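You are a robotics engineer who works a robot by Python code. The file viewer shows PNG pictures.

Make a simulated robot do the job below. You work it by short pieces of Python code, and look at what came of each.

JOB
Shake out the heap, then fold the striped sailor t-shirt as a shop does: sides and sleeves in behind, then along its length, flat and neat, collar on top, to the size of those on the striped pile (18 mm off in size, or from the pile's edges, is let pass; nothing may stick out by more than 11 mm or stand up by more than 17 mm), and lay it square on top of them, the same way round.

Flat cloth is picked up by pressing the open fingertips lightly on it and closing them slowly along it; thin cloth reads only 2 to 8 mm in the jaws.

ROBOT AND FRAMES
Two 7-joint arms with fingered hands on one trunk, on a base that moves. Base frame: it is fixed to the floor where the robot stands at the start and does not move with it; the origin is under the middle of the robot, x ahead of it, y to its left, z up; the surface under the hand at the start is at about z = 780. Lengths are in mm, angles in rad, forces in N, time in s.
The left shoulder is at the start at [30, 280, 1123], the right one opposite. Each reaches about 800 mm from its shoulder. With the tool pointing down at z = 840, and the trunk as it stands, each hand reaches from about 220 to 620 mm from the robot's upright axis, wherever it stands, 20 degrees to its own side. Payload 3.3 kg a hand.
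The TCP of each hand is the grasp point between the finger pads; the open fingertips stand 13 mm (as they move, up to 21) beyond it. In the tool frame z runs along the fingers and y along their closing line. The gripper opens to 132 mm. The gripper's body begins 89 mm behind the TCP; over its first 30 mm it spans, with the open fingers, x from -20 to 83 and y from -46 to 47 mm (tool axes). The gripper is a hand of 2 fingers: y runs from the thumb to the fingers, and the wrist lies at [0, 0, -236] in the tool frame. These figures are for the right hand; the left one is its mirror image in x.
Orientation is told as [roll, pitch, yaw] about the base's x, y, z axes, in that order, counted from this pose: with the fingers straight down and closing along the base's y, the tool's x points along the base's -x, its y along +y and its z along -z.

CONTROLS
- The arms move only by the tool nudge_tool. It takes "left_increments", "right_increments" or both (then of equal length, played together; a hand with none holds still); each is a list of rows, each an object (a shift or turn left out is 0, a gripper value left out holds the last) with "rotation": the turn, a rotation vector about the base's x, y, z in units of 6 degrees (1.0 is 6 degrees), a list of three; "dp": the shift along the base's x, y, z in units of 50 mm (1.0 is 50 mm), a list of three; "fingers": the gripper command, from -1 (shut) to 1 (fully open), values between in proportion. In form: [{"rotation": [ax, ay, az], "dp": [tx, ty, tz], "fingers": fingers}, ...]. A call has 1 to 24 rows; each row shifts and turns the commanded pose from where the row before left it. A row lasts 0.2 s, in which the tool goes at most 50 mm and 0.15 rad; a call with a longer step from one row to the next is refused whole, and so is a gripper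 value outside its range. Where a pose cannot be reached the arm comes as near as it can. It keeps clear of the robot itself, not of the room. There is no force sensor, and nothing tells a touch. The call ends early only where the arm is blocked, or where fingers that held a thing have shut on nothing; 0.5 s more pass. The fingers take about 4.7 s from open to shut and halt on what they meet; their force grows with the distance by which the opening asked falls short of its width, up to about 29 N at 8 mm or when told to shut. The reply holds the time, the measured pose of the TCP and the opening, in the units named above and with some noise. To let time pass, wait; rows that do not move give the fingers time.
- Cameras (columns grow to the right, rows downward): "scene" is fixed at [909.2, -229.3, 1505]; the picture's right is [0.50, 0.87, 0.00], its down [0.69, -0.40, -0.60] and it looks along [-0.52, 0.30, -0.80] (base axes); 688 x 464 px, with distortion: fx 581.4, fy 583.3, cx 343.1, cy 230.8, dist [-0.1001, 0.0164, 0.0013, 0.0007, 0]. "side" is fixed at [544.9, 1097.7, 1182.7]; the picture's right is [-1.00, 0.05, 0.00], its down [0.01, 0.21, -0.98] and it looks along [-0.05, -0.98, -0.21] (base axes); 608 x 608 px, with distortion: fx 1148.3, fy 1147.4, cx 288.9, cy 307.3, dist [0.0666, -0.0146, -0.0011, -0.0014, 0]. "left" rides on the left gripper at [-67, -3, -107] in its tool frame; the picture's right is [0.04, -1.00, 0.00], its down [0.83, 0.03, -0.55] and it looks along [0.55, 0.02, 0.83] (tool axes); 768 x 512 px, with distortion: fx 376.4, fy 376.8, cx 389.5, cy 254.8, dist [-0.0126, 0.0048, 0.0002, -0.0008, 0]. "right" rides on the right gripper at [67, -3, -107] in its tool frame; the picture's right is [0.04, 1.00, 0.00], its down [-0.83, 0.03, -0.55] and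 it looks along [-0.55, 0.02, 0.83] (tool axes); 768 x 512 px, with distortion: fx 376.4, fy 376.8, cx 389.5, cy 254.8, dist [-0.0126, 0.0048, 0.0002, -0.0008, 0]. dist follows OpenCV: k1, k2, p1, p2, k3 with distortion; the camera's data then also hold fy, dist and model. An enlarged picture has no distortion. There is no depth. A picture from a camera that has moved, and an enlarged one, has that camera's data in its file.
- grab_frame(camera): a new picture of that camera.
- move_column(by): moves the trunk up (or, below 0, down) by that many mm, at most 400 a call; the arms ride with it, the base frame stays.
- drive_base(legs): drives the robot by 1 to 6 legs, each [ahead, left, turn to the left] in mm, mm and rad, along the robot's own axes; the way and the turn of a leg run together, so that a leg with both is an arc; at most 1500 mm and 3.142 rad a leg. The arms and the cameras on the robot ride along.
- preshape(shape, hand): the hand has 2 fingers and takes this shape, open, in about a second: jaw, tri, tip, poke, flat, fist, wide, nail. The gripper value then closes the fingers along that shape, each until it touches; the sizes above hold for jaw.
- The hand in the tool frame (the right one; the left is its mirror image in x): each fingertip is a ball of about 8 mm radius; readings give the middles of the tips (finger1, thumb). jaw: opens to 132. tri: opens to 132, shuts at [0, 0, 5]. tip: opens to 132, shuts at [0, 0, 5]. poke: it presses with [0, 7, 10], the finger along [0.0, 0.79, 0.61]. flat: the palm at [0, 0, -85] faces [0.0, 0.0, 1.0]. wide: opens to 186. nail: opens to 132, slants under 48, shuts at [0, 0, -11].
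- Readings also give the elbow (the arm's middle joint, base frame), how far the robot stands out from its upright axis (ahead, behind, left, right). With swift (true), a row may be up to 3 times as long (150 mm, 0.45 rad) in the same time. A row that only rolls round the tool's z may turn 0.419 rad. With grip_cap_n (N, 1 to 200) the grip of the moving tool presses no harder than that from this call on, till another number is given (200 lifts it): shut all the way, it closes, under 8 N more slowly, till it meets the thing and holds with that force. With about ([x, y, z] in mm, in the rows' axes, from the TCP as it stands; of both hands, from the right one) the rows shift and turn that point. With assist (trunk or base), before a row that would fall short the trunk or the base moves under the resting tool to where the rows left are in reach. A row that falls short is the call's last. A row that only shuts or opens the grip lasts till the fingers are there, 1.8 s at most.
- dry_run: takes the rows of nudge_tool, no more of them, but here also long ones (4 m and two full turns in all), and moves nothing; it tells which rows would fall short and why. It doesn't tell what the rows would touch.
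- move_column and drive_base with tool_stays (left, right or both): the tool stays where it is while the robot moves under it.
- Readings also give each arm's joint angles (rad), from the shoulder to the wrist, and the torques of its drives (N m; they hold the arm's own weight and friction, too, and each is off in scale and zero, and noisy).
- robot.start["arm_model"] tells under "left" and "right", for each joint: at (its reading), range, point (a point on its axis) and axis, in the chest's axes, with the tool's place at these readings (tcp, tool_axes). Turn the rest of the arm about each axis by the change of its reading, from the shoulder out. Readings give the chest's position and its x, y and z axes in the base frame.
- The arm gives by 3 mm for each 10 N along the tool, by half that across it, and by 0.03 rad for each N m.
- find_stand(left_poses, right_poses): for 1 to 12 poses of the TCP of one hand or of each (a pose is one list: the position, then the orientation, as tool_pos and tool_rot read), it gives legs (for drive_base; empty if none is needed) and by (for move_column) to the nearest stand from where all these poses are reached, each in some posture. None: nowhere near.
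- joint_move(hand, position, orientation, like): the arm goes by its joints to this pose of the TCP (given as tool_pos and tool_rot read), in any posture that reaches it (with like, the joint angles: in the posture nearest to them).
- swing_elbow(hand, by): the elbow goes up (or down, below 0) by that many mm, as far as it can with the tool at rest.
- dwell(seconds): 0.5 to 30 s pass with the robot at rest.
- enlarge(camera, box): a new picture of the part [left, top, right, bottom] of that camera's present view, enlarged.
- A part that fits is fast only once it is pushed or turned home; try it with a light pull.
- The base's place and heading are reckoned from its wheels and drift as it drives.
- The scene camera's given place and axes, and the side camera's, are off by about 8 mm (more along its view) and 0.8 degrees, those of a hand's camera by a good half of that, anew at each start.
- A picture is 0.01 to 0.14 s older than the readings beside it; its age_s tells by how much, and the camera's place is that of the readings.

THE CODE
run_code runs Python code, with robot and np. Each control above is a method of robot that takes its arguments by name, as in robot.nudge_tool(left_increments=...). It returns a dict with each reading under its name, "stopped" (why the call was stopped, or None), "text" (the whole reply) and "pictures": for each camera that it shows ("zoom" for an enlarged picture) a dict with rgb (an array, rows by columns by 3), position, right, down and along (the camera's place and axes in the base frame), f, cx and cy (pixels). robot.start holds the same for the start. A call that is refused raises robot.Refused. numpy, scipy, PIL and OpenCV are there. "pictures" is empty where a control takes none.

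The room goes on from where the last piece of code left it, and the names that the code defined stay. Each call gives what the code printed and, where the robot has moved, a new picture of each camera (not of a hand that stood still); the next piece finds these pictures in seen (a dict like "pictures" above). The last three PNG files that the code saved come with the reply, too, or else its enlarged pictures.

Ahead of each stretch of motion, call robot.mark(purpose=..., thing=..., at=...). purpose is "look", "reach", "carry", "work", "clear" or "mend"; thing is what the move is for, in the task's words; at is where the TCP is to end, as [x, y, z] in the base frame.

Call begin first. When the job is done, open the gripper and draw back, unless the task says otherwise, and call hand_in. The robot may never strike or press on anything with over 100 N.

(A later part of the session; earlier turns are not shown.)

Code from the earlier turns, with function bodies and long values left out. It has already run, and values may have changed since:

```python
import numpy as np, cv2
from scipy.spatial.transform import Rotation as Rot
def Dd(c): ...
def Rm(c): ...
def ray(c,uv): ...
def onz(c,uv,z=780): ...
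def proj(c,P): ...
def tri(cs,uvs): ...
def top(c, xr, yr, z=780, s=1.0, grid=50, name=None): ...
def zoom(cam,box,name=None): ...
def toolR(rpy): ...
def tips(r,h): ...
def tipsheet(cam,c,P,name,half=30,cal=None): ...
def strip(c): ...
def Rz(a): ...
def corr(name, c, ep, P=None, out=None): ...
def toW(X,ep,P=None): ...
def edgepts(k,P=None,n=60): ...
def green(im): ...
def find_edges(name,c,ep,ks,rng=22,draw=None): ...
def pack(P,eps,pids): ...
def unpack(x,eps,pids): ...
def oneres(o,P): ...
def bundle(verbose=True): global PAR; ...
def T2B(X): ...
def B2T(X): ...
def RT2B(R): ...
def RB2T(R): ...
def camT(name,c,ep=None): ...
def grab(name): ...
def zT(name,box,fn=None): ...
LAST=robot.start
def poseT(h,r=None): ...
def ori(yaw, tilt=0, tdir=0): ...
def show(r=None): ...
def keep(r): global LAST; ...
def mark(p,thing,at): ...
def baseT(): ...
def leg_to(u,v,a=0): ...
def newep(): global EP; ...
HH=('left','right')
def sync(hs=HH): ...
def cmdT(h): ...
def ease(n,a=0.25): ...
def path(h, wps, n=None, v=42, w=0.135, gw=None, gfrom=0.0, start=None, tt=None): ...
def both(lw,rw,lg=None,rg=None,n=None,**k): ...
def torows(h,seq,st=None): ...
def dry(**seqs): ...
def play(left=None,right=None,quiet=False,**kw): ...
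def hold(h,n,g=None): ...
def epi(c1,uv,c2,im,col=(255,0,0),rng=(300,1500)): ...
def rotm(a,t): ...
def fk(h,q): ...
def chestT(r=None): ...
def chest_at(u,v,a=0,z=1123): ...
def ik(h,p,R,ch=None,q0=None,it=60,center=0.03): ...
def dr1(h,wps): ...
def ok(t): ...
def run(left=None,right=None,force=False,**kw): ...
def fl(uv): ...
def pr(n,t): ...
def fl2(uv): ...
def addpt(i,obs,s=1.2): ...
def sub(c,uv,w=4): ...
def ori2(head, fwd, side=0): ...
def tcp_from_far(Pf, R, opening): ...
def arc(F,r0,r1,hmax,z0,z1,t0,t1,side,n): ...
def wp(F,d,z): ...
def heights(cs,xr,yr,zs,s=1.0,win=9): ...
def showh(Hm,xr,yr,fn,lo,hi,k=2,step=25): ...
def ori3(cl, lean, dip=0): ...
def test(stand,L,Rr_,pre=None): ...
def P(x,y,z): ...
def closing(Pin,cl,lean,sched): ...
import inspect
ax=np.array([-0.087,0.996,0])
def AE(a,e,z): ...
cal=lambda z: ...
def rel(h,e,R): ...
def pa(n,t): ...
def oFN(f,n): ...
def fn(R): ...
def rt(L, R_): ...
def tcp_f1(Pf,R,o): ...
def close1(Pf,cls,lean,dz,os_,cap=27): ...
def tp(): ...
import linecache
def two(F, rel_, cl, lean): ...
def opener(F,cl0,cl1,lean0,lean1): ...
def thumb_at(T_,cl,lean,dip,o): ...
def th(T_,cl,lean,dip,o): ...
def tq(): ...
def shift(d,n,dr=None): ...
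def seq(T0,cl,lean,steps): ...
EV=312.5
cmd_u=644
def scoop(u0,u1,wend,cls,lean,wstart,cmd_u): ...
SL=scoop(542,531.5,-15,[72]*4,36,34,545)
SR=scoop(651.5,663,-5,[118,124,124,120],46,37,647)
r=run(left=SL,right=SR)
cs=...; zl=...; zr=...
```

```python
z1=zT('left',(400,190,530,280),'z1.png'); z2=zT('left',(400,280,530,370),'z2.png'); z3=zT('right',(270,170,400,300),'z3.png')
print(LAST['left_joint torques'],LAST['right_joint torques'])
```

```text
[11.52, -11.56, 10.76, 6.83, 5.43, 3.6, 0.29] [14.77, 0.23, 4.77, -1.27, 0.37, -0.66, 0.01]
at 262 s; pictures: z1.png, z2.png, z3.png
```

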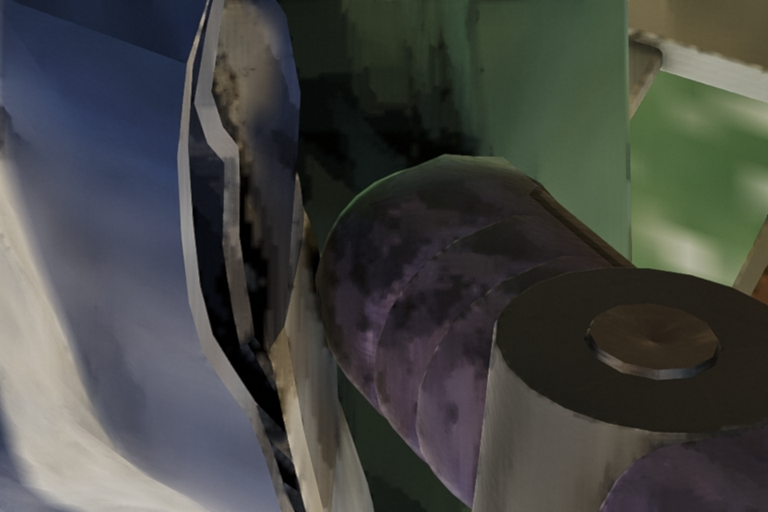

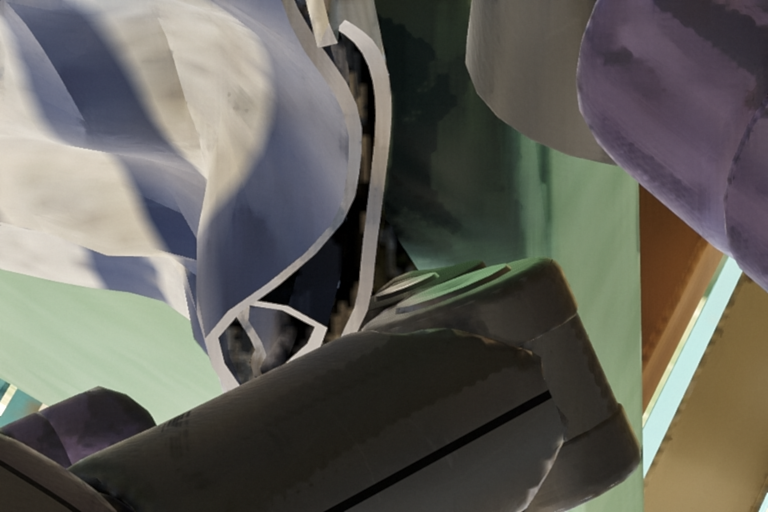

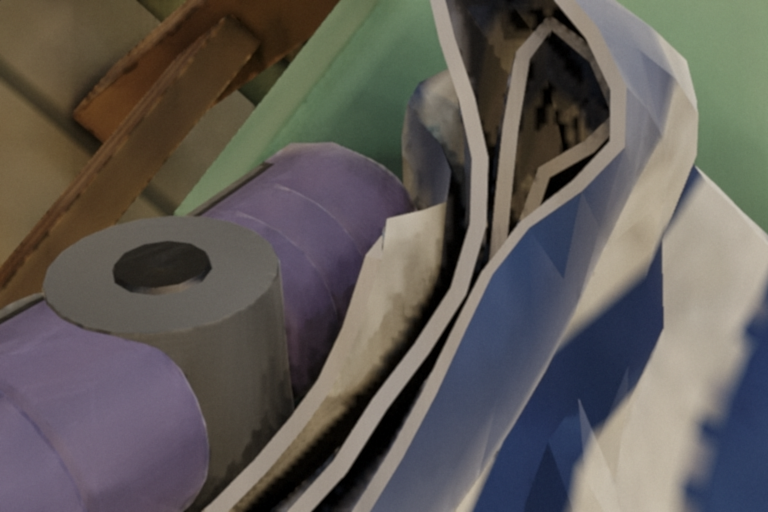

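```python
W=[(534,304,794),(537,312,792),(539,319,792),(539,319.5,797),(538.5,317,799),(537,312,799),(535.5,307,798),(534,302,797),(532.5,298.5,796.5)]
SL=[th(P(*w),72,36,-35,32)+(None,) for w in W]
r=run(left=SL)
if r is not None:
    tq(); print(LAST['left_joint torques']); zl=zT('left',(260,130,560,330),'z1.png'); z1=zT('left',(370,190,530,300),'z2.png')
    cs=zT('scene',(480,90,640,220),'z3.png')
```

```text
t 263.9 stopped None base [12.5, 293.7, 0.226] chestT [  93.  292. 1118.]
  left [525.8 285.6 812.9] rpy [  41.    28.5 -175.2] w 32.2 [[0.7, 24.3, 4.7], [0.1, -23.8, 4.6]] q [1.59, 0.415, -1.977, 1.881, -0.339, -0.445, 1.07] elb [ 384.  665. 1098.]
  right [668.8 290.5 812.4] rpy [  45.1   35.9 -119. ] w 32.9 [[-0.3, 23.6, 5.0], [-0.4, -25.4, 4.6]] q [1.571, -0.216, -2.004, 1.121, -0.906, -0.806, -2.66] elb [ 385.   98. 1092.]
  err left [ 1.5  2.7 -0.7]
left [[522.3, 263.8, 824.1], [533.7, 301.3, 796.2]]
right [[682.6, 273.7, 822.9], [661.9, 308.2, 795.0]]
[13.64, 0.35, 5.15, 1.33, 1.0, -0.11, 0.02]
at 264 s; pictures: scene, left, side, z1.png, z2.png, z3.png
```

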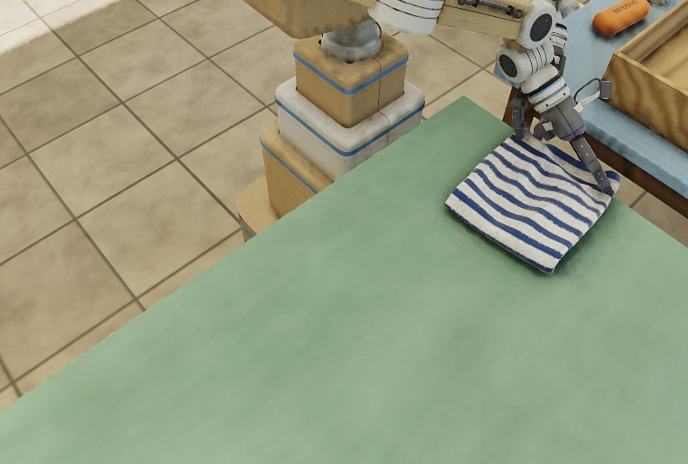

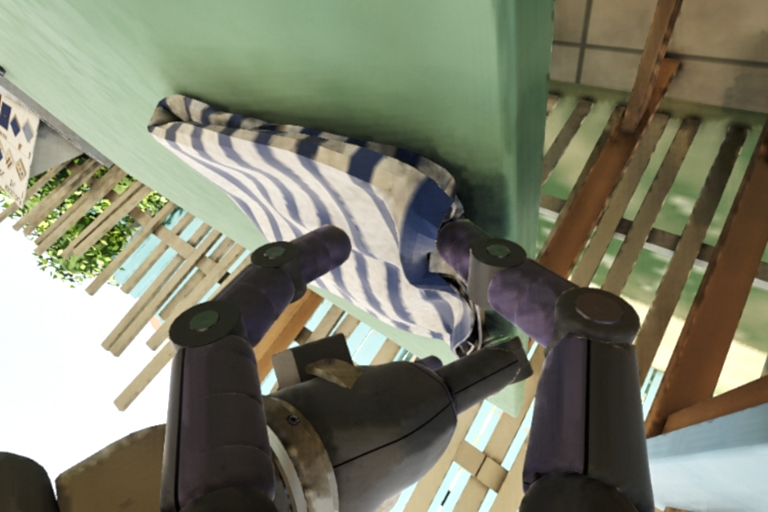

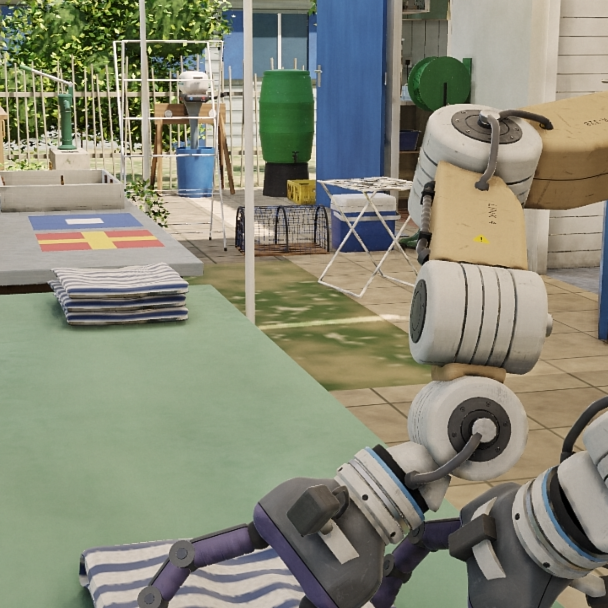

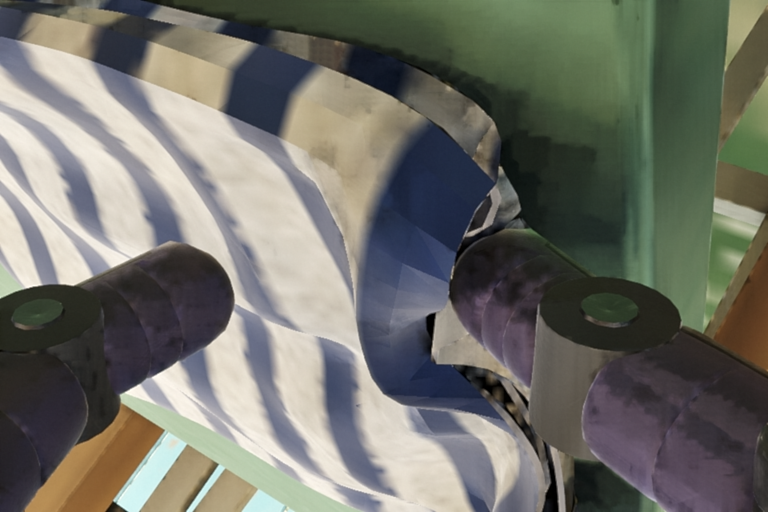

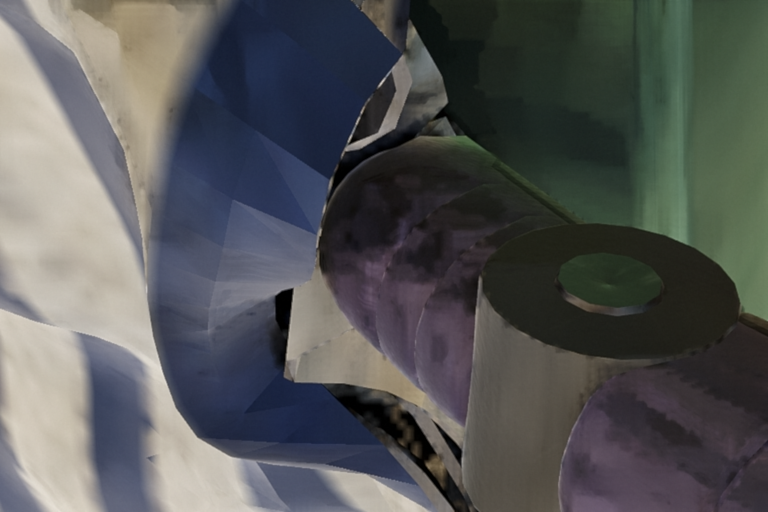

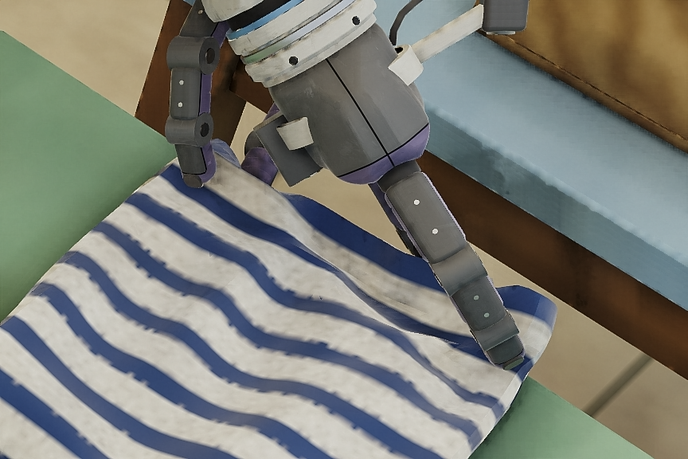

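```python
mark('mend','striped sailor t-shirt: pinch the far shoulder, back the near thumb out',cmdT('right')[0])
OS2=[27,21.5,16,10.5,5,2,2,2]
SR=[]
for i,o in enumerate(OS2):
    d=np.interp(i,[-1,4],[-35,-30]); T_=P(662.5,307-np.interp(i,[-1,3],[0,3]),794.5); p,R=th(T_,120,46,d,o); SR.append((p,R,o if o>=12 else 0))
WL=[(534,304,797,-35,36),(536,312,799,-34,41),(538,322,802,-31,46),(539,332,806,-27,51),(539,339,810,-23,54),(539,342,813,-20,54),(539,342,813,-20,54),(539,342,813,-20,54)]
SL=[th(P(u,v,z),72,36,d,o)+(o,) for u,v,z,d,o in WL]
r=run(left=SL,right=SR)
if r is not None:
    tq(); zl=zT('left',(260,110,590,330),'z1.png'); zr=zT('right',(280,140,500,300),'z2.png')
    cs=zT('scene',(430,50,680,290),'z3.png')
```

```text
NOT RUN: left hand would fall short: row 3, 4 (row 3: the arm would meet the other arm; short by 6.0 mm and 0.035 rad; the last pose is in reach with the trunk moved by 50.0 mm; with assist the robot looks for a place from which the rows are in reach)
left fingertips at the last pose, as now bent (base frame): [[446.0, 398.0, 832.0], [450.0, 443.0, 816.0]]
right fingertips at the last pose, as now bent (base frame): [[599.0, 421.0, 811.0], [570.0, 452.0, 786.0]]
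at 264 s; pictures: scene, side
```

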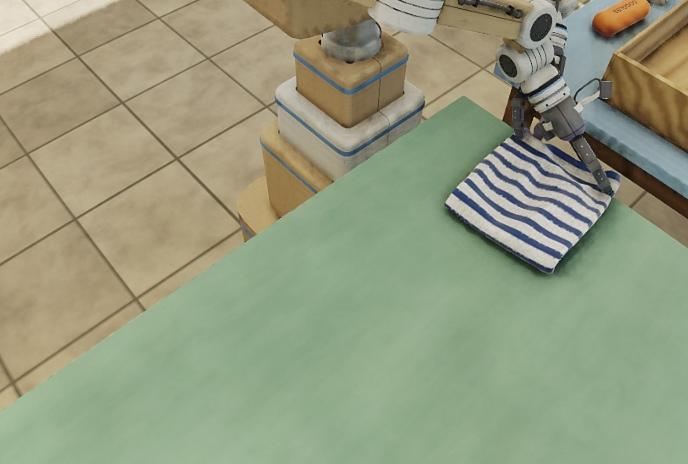

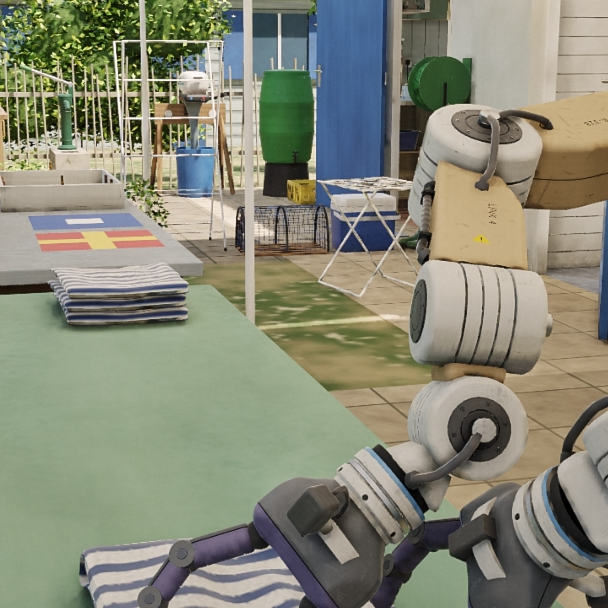

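```python
WL=[(532.5,304,797,-35,36),(532,312,799,-34,41),(531,322,802,-31,46),(530,332,806,-27,51),(529,339,810,-23,54),(528,342,813,-20,54),(528,342,813,-20,54),(528,342,813,-20,54)]
SL=[th(P(u,v,z),74,37,d,o)+(o,) for u,v,z,d,o in WL]
r=run(left=SL,right=SR)
if r is not None:
    tq(); zl=zT('left',(260,110,590,330),'z1.png'); zr=zT('right',(280,140,500,300),'z2.png')
    cs=zT('scene',(430,50,680,290),'z3.png')
```

```text
t 266.4 stopped None base [12.5, 293.6, 0.226] chestT [  92.  292. 1119.]
  left [518.1 314.5 827.5] rpy [ 25.3  34.2 179. ] w 54.0 [[-0.5, 35.1, 4.5], [-0.5, -36.1, 5.0]] q [1.761, 0.305, -1.991, 2.004, -0.682, -0.602, 1.346] elb [ 392.  633. 1147.]
  right [663.4 296.4 802.2] rpy [  40.1   38.5 -122.5] w 14.8 [[-0.1, 8.9, -0.3], [-0.5, -10.4, 2.2]] q [1.536, -0.182, -1.963, 1.136, -0.853, -0.806, -2.676] elb [ 387.   88. 1084.]
  err left [ 1.7  2.  -1.2]
  err right [ 1.  -0.6  0.2]
left [[511.0, 281.0, 836.3], [529.5, 344.8, 810.7]]
right [[666.9, 289.6, 806.8], [660.5, 303.9, 795.3]]
at 266 s; pictures: scene, right, left, side, z1.png, z2.png, z3.png
```

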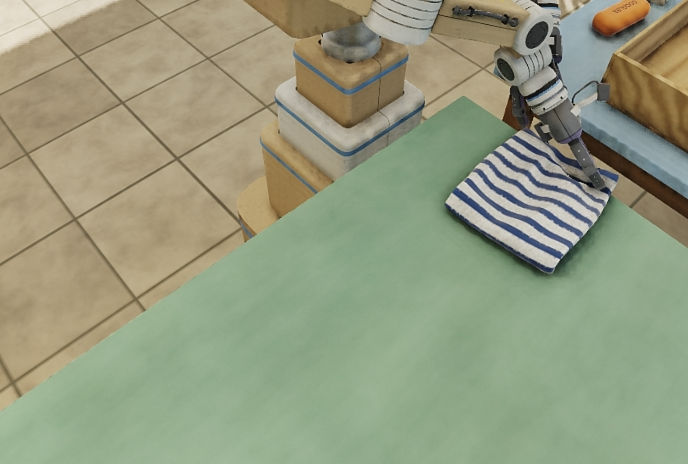

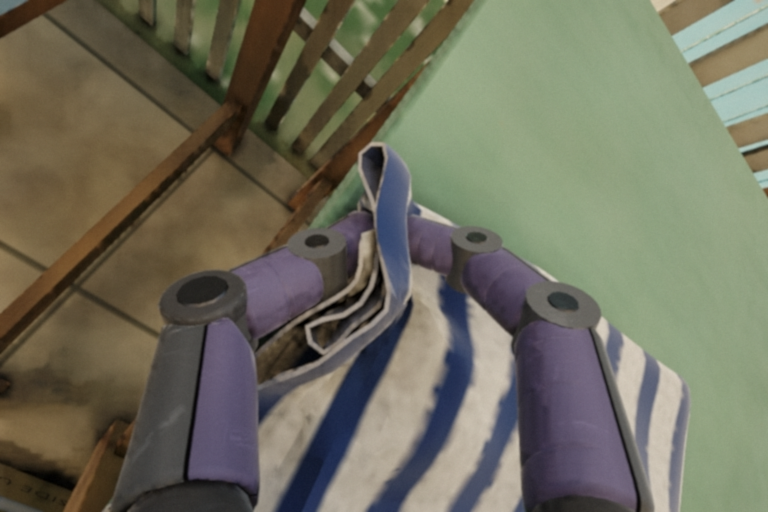

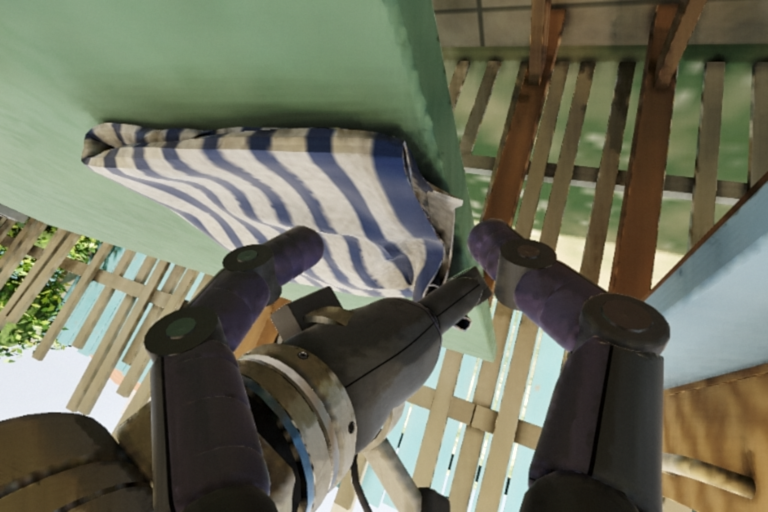

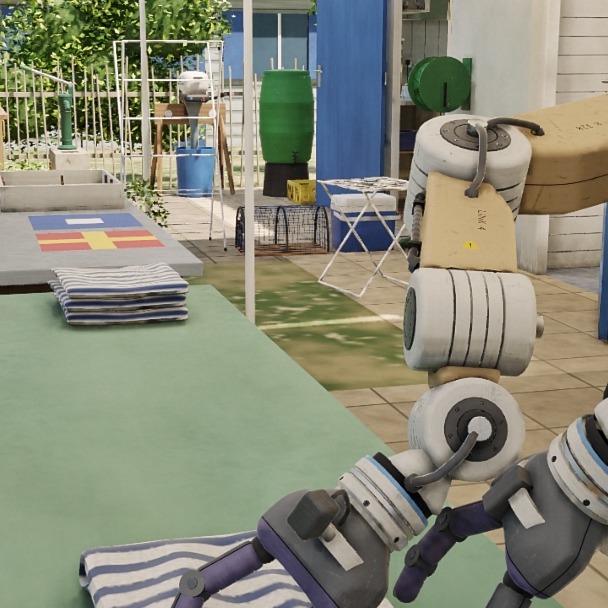

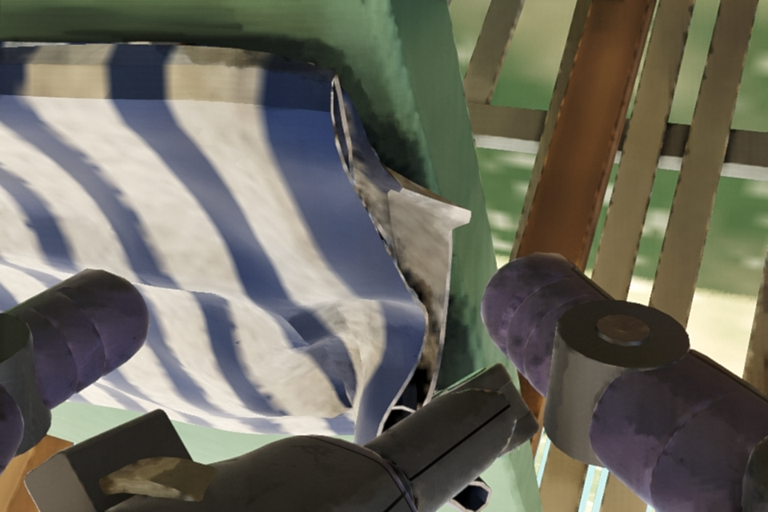

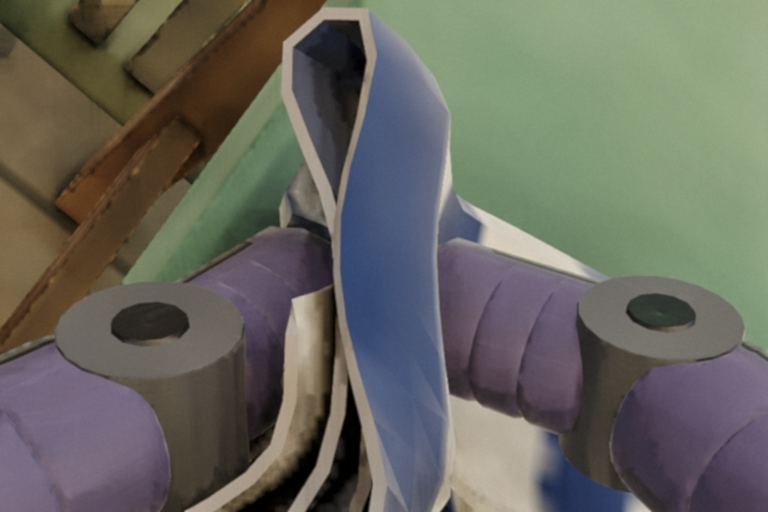

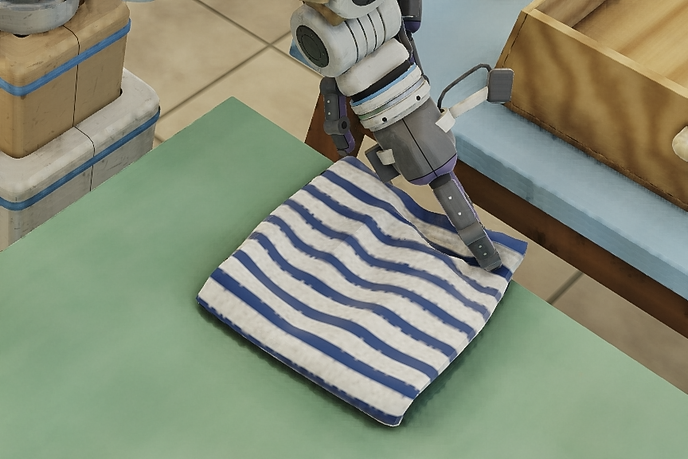

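```python
def f1(F,cl,lean,dip,o): R=ori3(cl,lean,dip); return (tcp_f1(F,R,o),R)
a0=f1(P(520,279,818),76,37,-13,54); a1=f1(P(521,279,797),76,37,-10,54)
SL=path('left',[a0,a1],n=5,tt=[0,.5,1])
SL+=path('left',[(a1[0]+[0,30,0],None)],n=7,start=a1)
a2=f1(P(515,309,822),76,37,-24,66)
SL+=path('left',[(a1[0]+[0,30,13],a1[1]),a2],n=5,start=SL[-1][:2],gw=66,gfrom=0.3,tt=[0,.45,1])
p0,R0=cmdT('right'); R1=ori3(124,46,-30)
SR=hold('right',5)+path('right',[(p0+[0,30,3],R1)],n=7)
mark('mend','striped sailor t-shirt: draw the near shoulder further over the table end',a2[0])
r=run(left=SL,right=SR)
if r is not None:
    tq(); zl=zT('left',(260,80,590,330),'z1.png'); zr=zT('right',(150,130,560,510),'z2.png')
    cs=zT('scene',(440,40,687,280),'z3.png')
```

```text
NOT RUN: right hand would fall short: row 6, 7, 8, 9, 10, 11, 12, 13, 14, 15, 16, 17 (row 6: the arm would meet the other arm; short by 1.0 mm and 0.07 rad; no clear posture reaches the last pose from here; it does with the base 212.0 mm ahead and 212.0 to the left; with assist the robot looks for a place from which the rows are in reach)
left fingertips at the last pose, as now bent (base frame): [[435.0, 421.0, 819.0], [436.0, 486.0, 790.0]]
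right fingertips at the last pose, as now bent (base frame): [[567.0, 463.0, 802.0], [584.0, 463.0, 807.0]]
at 266 s; pictures: scene, side
```

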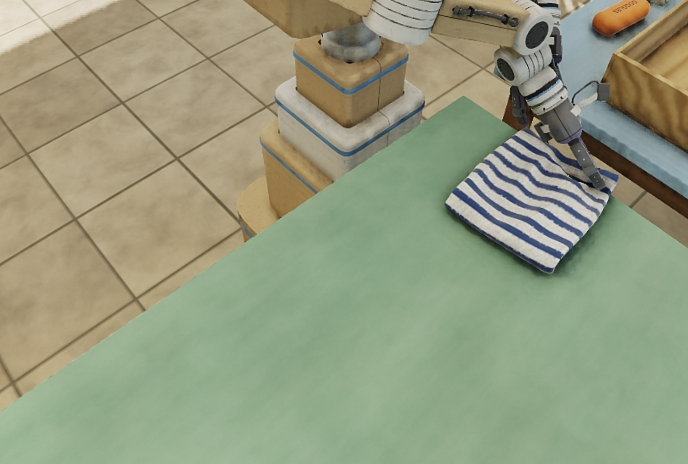

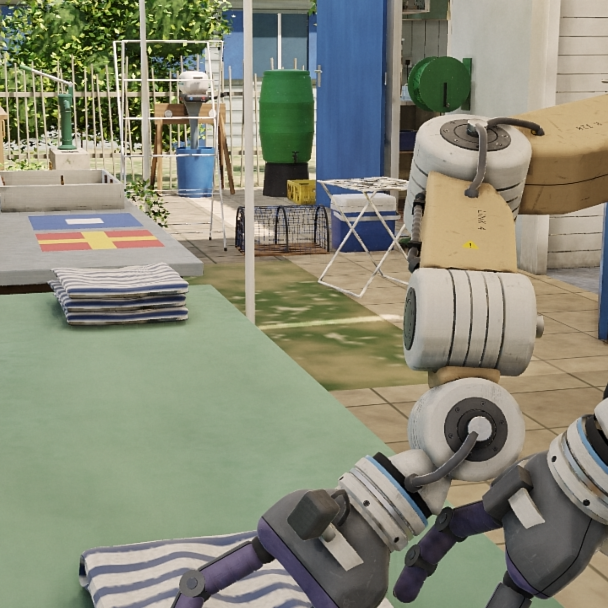

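```python
R1=ori3(124,45,-15)
SR=path('right',[(p0+[0,1,1],R1)],n=5)
SR+=path('right',[(p0+[0,30,3],R1)],n=7,start=SR[-1][:2])
r=run(left=SL,right=SR)
if r is not None:
    tq(); zl=zT('left',(260,80,590,330),'z1.png'); zr=zT('right',(150,130,560,510),'z2.png')
    cs=zT('scene',(440,40,687,280),'z3.png')
```

```text
NOT RUN: right hand would fall short: row 1, 2, 3, 4, 5, 6, 7, 8, 9, 10, 11, 12, 13, 14, 15, 16, 17 (row 1: the arm would meet the other arm; short by 0.0 mm and 0.332 rad; no clear posture reaches the last pose from here; it does with the base 212.0 mm ahead and 212.0 to the left; with assist the robot looks for a place from which the rows are in reach)
left fingertips at the last pose, as now bent (base frame): [[435.0, 421.0, 819.0], [436.0, 486.0, 790.0]]
right fingertips at the last pose, as now bent (base frame): [[567.0, 463.0, 803.0], [584.0, 463.0, 804.0]]
at 266 s; pictures: scene, side
```

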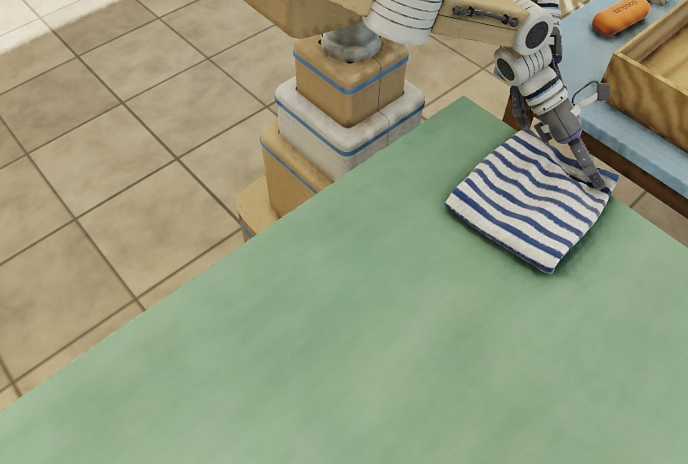

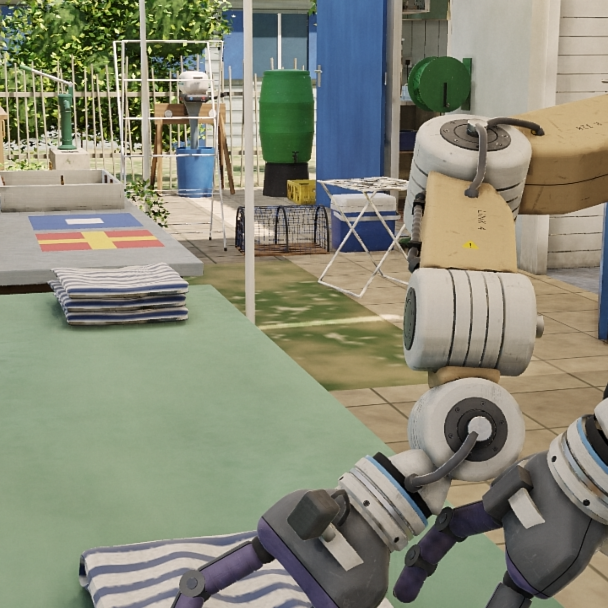

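```python
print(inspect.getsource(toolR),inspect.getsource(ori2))
import re
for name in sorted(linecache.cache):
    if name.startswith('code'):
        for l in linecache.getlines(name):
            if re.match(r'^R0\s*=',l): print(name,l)
R0=np.diag([-1.,1,-1])
print((poseT('right')[1]-cmdT('right')[1]).round(2),(ori3(120,46,-30)-cmdT('right')[1]).round(2))
# globals that my helpers rely on
import types
used=set()
for k,f in list(globals().items()):
    if isinstance(f,types.FunctionType) and f.__code__.co_filename.startswith('code'):
        used|={n for n in f.__code__.co_names if n in globals() and not isinstance(globals()[n],(types.FunctionType,types.ModuleType,type))}
print(sorted(used))
```

```text
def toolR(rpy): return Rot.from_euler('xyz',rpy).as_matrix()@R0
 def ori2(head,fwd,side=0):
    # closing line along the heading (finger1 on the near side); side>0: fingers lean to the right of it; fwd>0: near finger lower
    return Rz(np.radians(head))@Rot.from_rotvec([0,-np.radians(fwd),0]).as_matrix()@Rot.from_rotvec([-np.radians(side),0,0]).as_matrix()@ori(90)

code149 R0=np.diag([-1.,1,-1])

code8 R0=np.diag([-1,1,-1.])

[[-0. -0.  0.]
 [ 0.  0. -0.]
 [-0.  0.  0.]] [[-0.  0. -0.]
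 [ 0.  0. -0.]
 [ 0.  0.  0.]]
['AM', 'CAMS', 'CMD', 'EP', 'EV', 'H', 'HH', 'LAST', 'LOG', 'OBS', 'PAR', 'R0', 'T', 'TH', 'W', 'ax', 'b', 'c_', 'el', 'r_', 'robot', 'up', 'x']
at 266 s; pictures: none, as the robot has not moved
```

```python
q0=cmdT('right')[0]
SR=hold('right',5)+path('right',[(q0+[0,30,3],ori3(122,45,-22))],n=7)
print([ (p.round(0).tolist(),fn(R)[1].tolist()) for p,R,g in SL[::4]])
r=run(left=SL,right=SR)
if r is not None:
    tq(); zl=zT('left',(260,80,590,330),'z1.png'); zr=zT('right',(150,130,560,510),'z2.png')
    cs=zT('scene',(440,40,687,280),'z3.png')
```

```text
[([520.0, 313.0, 825.0], [0.25, 0.92, -0.31]), ([527.0, 314.0, 795.0], [0.24, 0.96, -0.17]), ([527.0, 331.0, 795.0], [0.24, 0.96, -0.17]), ([527.0, 344.0, 800.0], [0.24, 0.96, -0.17]), ([522.0, 348.0, 809.0], [0.22, 0.89, -0.41])]
t 270.2 stopped None base [12.5, 293.6, 0.226] chestT [  92.  292. 1119.]
  left [522.7 350.3 807.5] rpy [  29.3   33.3 -176.6] w 65.5 [[-0.5, 41.4, 5.1], [0.4, -41.3, 5.4]] q [1.698, 0.463, -2.059, 2.035, -0.496, -0.623, 1.176] elb [ 380.  678. 1126.]
  right [663.1 327.5 805.2] rpy [  30.    40.6 -127.5] w 14.8 [[-0.5, 7.5, 0.9], [-0.5, -10.4, 2.2]] q [1.543, -0.195, -1.911, 1.068, -0.796, -0.663, -2.71] elb [ 386.   94. 1087.]
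  err left [ 1.2  2.6 -1.5]
  err right [0.7 0.6 0.2]
left [[515.9, 311.2, 820.4], [534.7, 384.4, 786.9]]
right [[667.2, 321.5, 807.1], [659.4, 335.7, 799.5]]
at 270 s; pictures: scene, right, left, side, z1.png, z2.png, z3.png
```

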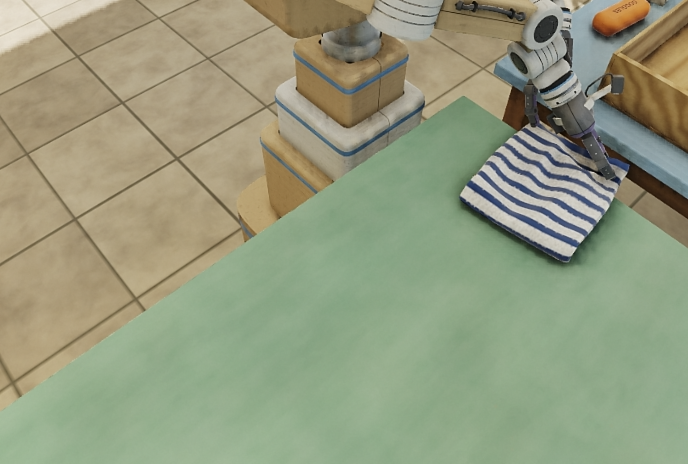

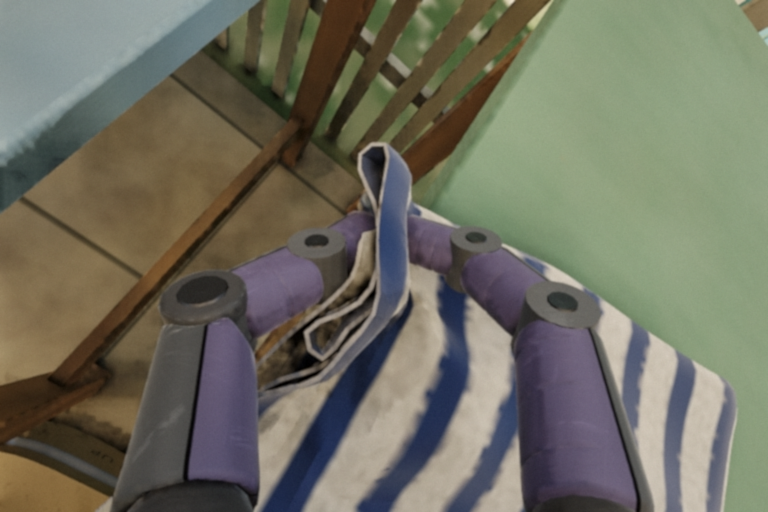

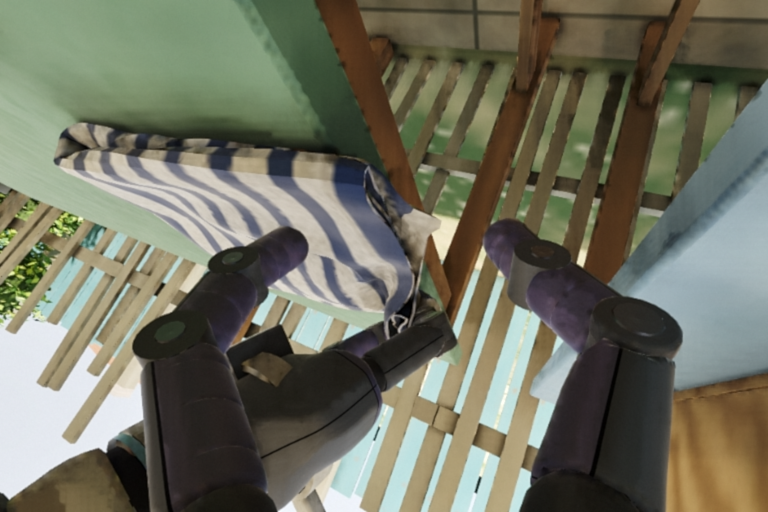

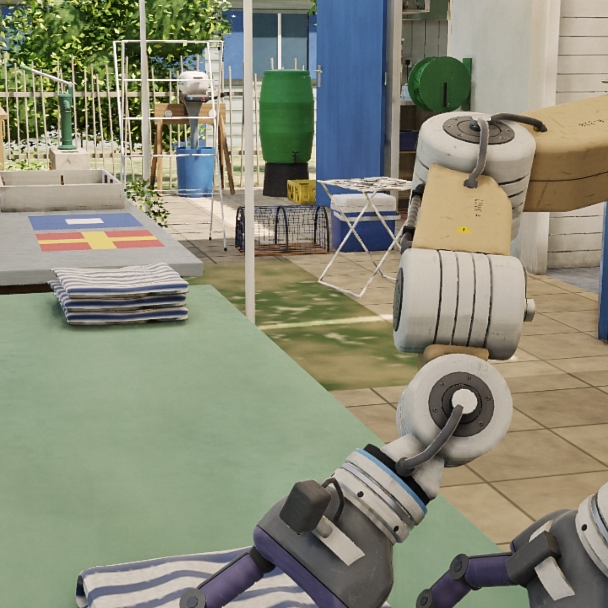

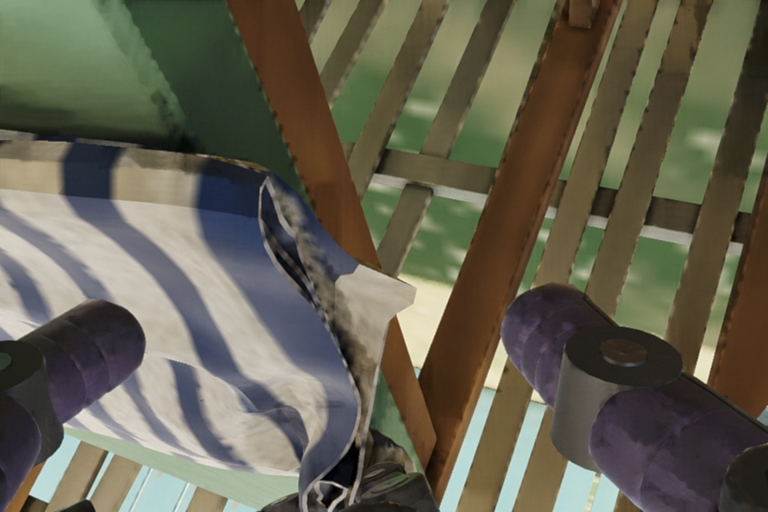

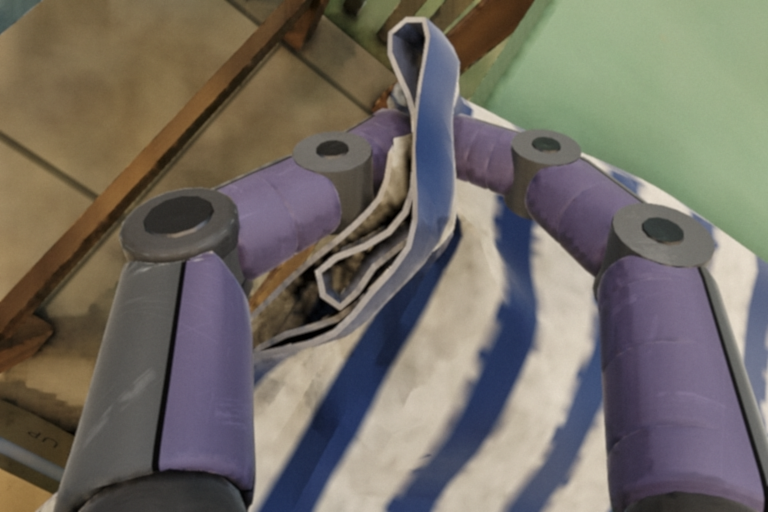

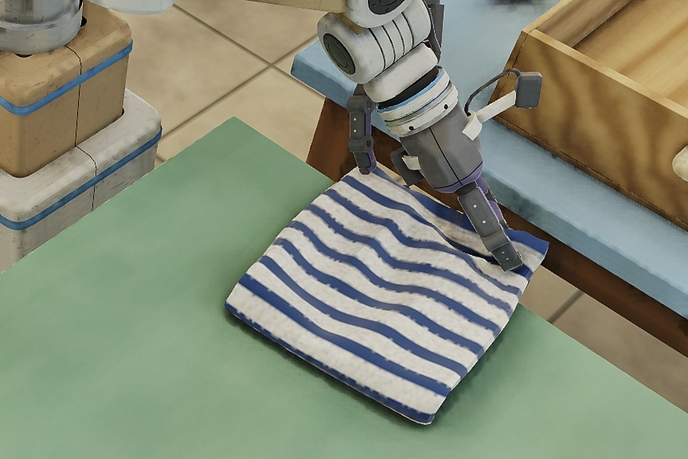

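```python
def onu(c,uv,u):
    d=ray(c,[uv])[0]; p=np.array(c['position']); return p+d*(u-p[0])/d[0]
for nm,uv,us in[('hem corner',(268,177),(501,505,509)),('hem top',(258,215),(503,508)),('hem mid',(310,295),(525,535)),('rib seam',(358,264),(531,536,541)),('rib tip',(413,290),(538,543,548)),('shoulder',(300,200),(512,518))]:
    print(nm,[onu(zl,uv,u).round(1).tolist() for u in us])
print('table edge',onz(zl,[(125,5),(185,135)],779).round(1))
print(zl['position'].round(1))
top(cs,(470,740),(80,410),z=797,s=2.3,name='t.png');
```

```text
hem corner [[501.0, 336.4, 788.7], [505.0, 333.8, 786.2], [509.0, 331.3, 783.6]]
hem top [[503.0, 336.7, 794.9], [508.0, 333.6, 792.1]]
hem mid [[525.0, 341.0, 796.8], [535.0, 336.3, 792.4]]
rib seam [[531.0, 344.9, 785.1], [536.0, 342.8, 782.6], [541.0, 340.6, 780.0]]
rib tip [[538.0, 355.2, 784.3], [543.0, 353.5, 781.9], [548.0, 351.9, 779.4]]
shoulder [[512.0, 337.6, 785.1], [518.0, 334.2, 781.5]]
table edge [[477.1 314.9 779. ]
 [507.8 311.3 779. ]]
[403.6 398.7 850. ]
at 270 s; pictures: t.png
```

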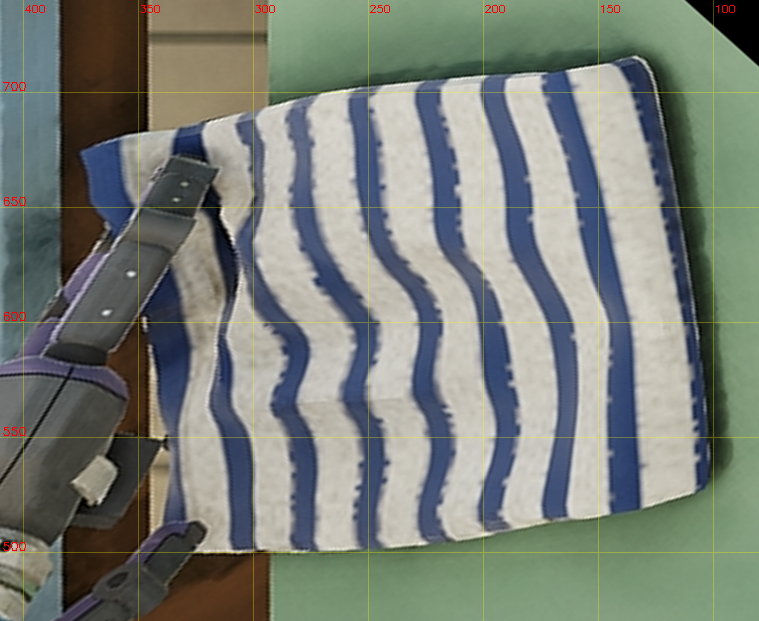

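```python
WL=[(533,380,779,-28,70),(531.5,373,769,-32,72),(530,360,763,-35,72),(529,345,762.5,-37,72),(528.5,333,763,-38,72),(528,327.5,767,-38,69),(528,327,774,-38,63.5),(528,327,782,-39,58),(528,327,790,-40,52.5),(528,327,796,-41,47),(528,327,799,-42,41.5)]
WL+=[(528,327,800,-42,o) for o in(36,30.5,25,19.5,14,8.5,3,2,2)]
SL=[th(P(u,v,z),76,37,d,o)+(o if o>=12 else 0,) for u,v,z,d,o in WL]
mark('reach','striped sailor t-shirt: under the near shoulder of the folded package',SL[-1][0])
r=run(left=SL)
if r is not None:
    tq(); zl=zT('left',(280,140,540,320),'z1.png'); zr=zT('right',(0,230,420,511),'z2.png')
    cs=zT('scene',(480,80,660,220),'z3.png')
```

```text
t 274.2 stopped None base [12.5, 293.6, 0.226] chestT [  92.  292. 1119.]
  left [524.8 326.8 808.3] rpy [  48.6   26.4 -167.2] w 15.9 [[0.3, 8.6, 2.4], [0.2, -11.0, 1.2]] q [1.515, 0.6, -2.023, 1.958, -0.129, -0.435, 0.956] elb [ 360.  715. 1079.]
  right [663.1 327.7 805.1] rpy [  30.    40.6 -127.5] w 14.8 [[-0.5, 7.5, 0.9], [-0.5, -10.4, 2.2]] q [1.543, -0.195, -1.911, 1.068, -0.796, -0.663, -2.71] elb [ 386.   94. 1087.]
  err left [ 0.7  3.  -0.7]
left [[524.6, 319.1, 812.8], [527.5, 334.0, 800.3]]
right [[667.3, 321.7, 807.0], [659.5, 335.9, 799.4]]
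at 274 s; pictures: scene, left, side, z1.png, z2.png, z3.png
```

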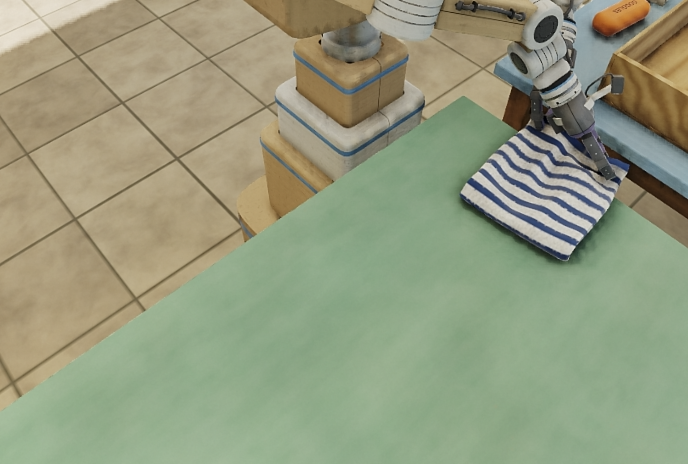

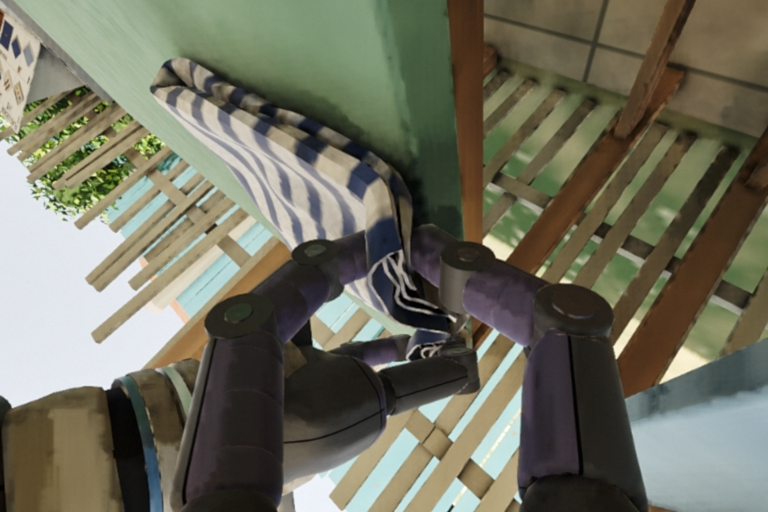

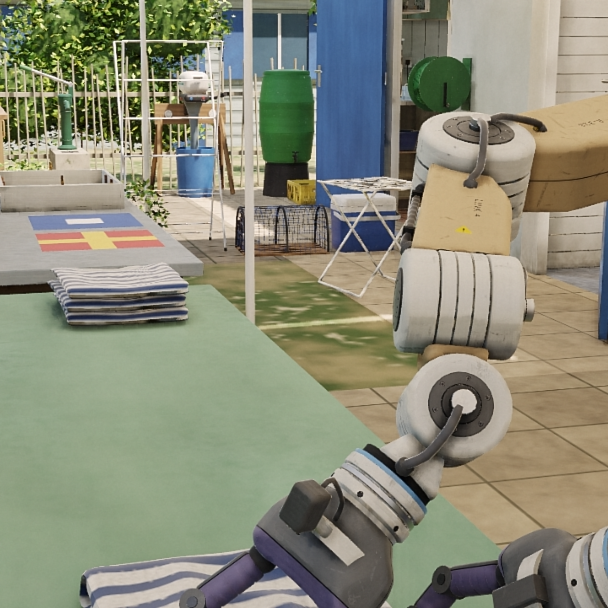

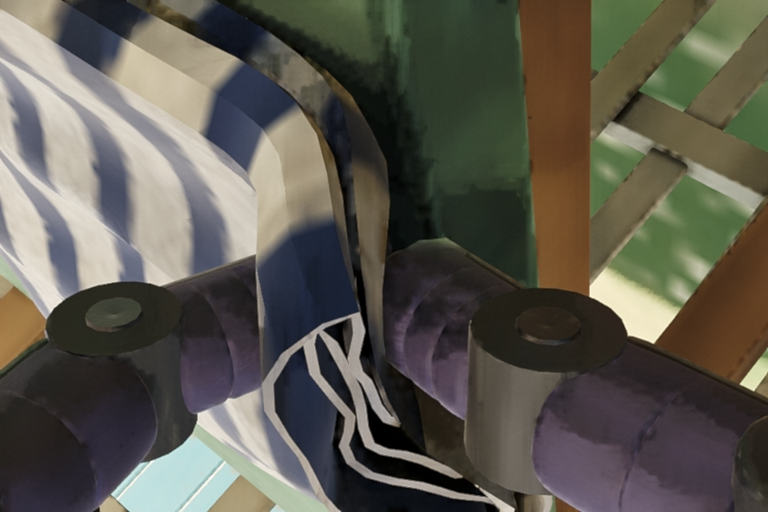

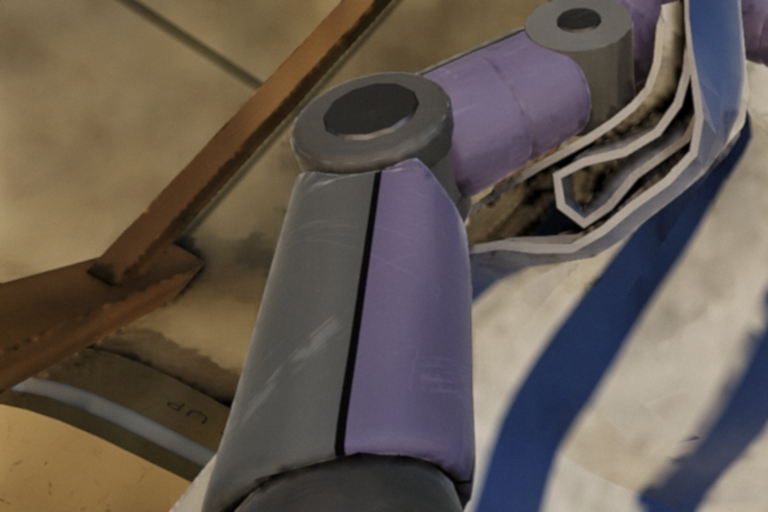

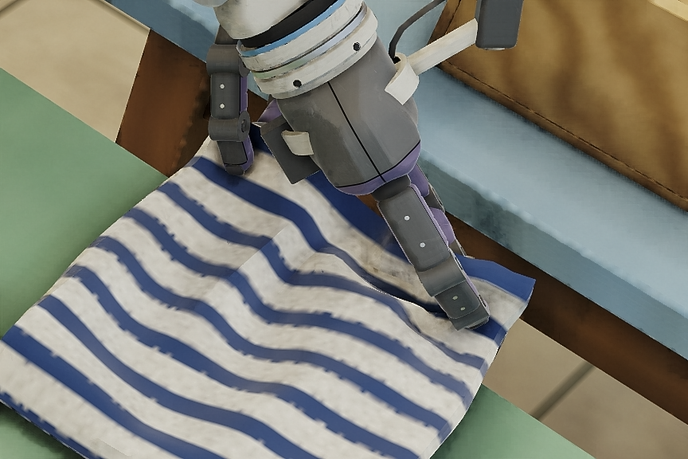

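```python
def minrot(a_,b_):
    a_=np.array(a_,float);b_=np.array(b_,float);v_=np.cross(a_,b_);s_=np.linalg.norm(v_)
    return Rot.from_rotvec(v_/s_*np.arctan2(s_,a_@b_)).as_matrix()
RP={'left':ori3(76,37,-42),'right':ori3(120,46,-30)}
AT={}
for h in HH:
    n_=-RP[h][:,1]; AT[h]=RP[h].T@(minrot([0,0,-1],n_)@ax); print(h,'cloth axis in tool',AT[h].round(2))
def twist(h,R,ref_n,ref_a):
    n_=-R[:,1]; want=minrot(ref_n,n_)@np.array(ref_a,float); have=R@AT[h]
    return np.degrees(np.arctan2(np.cross(want,have)@n_,want@have))
AXP=np.array([-0.035,0.9994,0])
for h,c in[('left',(68,35,-5)),('left',(76,30,0)),('left',(72,25,0)),('right',(124,44,-5)),('right',(120,52,0)),('right',(120,58,0))]:
    print(h,c,'hang twist',twist(h,ori3(*c),AXP+1e-6,[0,0,1]).round(0))
for h,c in[('left',(50,30,35)),('left',(60,35,25)),('left',(45,15,38)),('left',(30,10,42)),('left',(66,40,15)),('right',(95,35,50)),('right',(105,45,40)),('right',(120,55,30)),('right',(100,55,40))]:
    R=ori3(*c); print(h,c,'lay twist',twist(h,R,[0,0,1],-AXP).round(0),fn(R))
```

```text
left cloth axis in tool [ 0.31 -0.   -0.95]
right cloth axis in tool [ 0.95 -0.   -0.33]
left (68, 35, -5) hang twist -16.0
left (76, 30, 0) hang twist -12.0
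left (72, 25, 0) hang twist -7.0
right (124, 44, -5) hang twist 26.0
right (120, 52, 0) hang twist 19.0
right (120, 58, 0) hang twist 13.0
left (50, 30, 35) lay twist -54.0 (array([ 0.7 ,  0.06, -0.71]), array([0.53, 0.63, 0.57]))
left (60, 35, 25) lay twist -49.0 (array([ 0.67,  0.01, -0.74]), array([0.45, 0.78, 0.42]))
left (45, 15, 38) lay twist -44.0 (array([ 0.6 ,  0.24, -0.76]), array([0.56, 0.56, 0.62]))
left (30, 10, 42) lay twist -54.0 (array([ 0.66,  0.18, -0.73]), array([0.64, 0.37, 0.67]))
left (66, 40, 15) lay twist -48.0 (array([ 0.67, -0.08, -0.74]), array([0.39, 0.88, 0.26]))
right (95, 35, 50) lay twist 39.0 (array([ 0.52,  0.68, -0.53]), array([-0.06,  0.64,  0.77]))
right (105, 45, 40) lay twist 39.0 (array([ 0.57,  0.62, -0.54]), array([-0.2 ,  0.74,  0.64]))
right (120, 55, 30) lay twist 44.0 (array([ 0.57,  0.66, -0.5 ]), array([-0.43,  0.75,  0.5 ]))
right (100, 55, 40) lay twist 24.0 (array([ 0.74,  0.51, -0.44]), array([-0.13,  0.75,  0.64]))
at 274 s; pictures: none, as the robot has not moved
```

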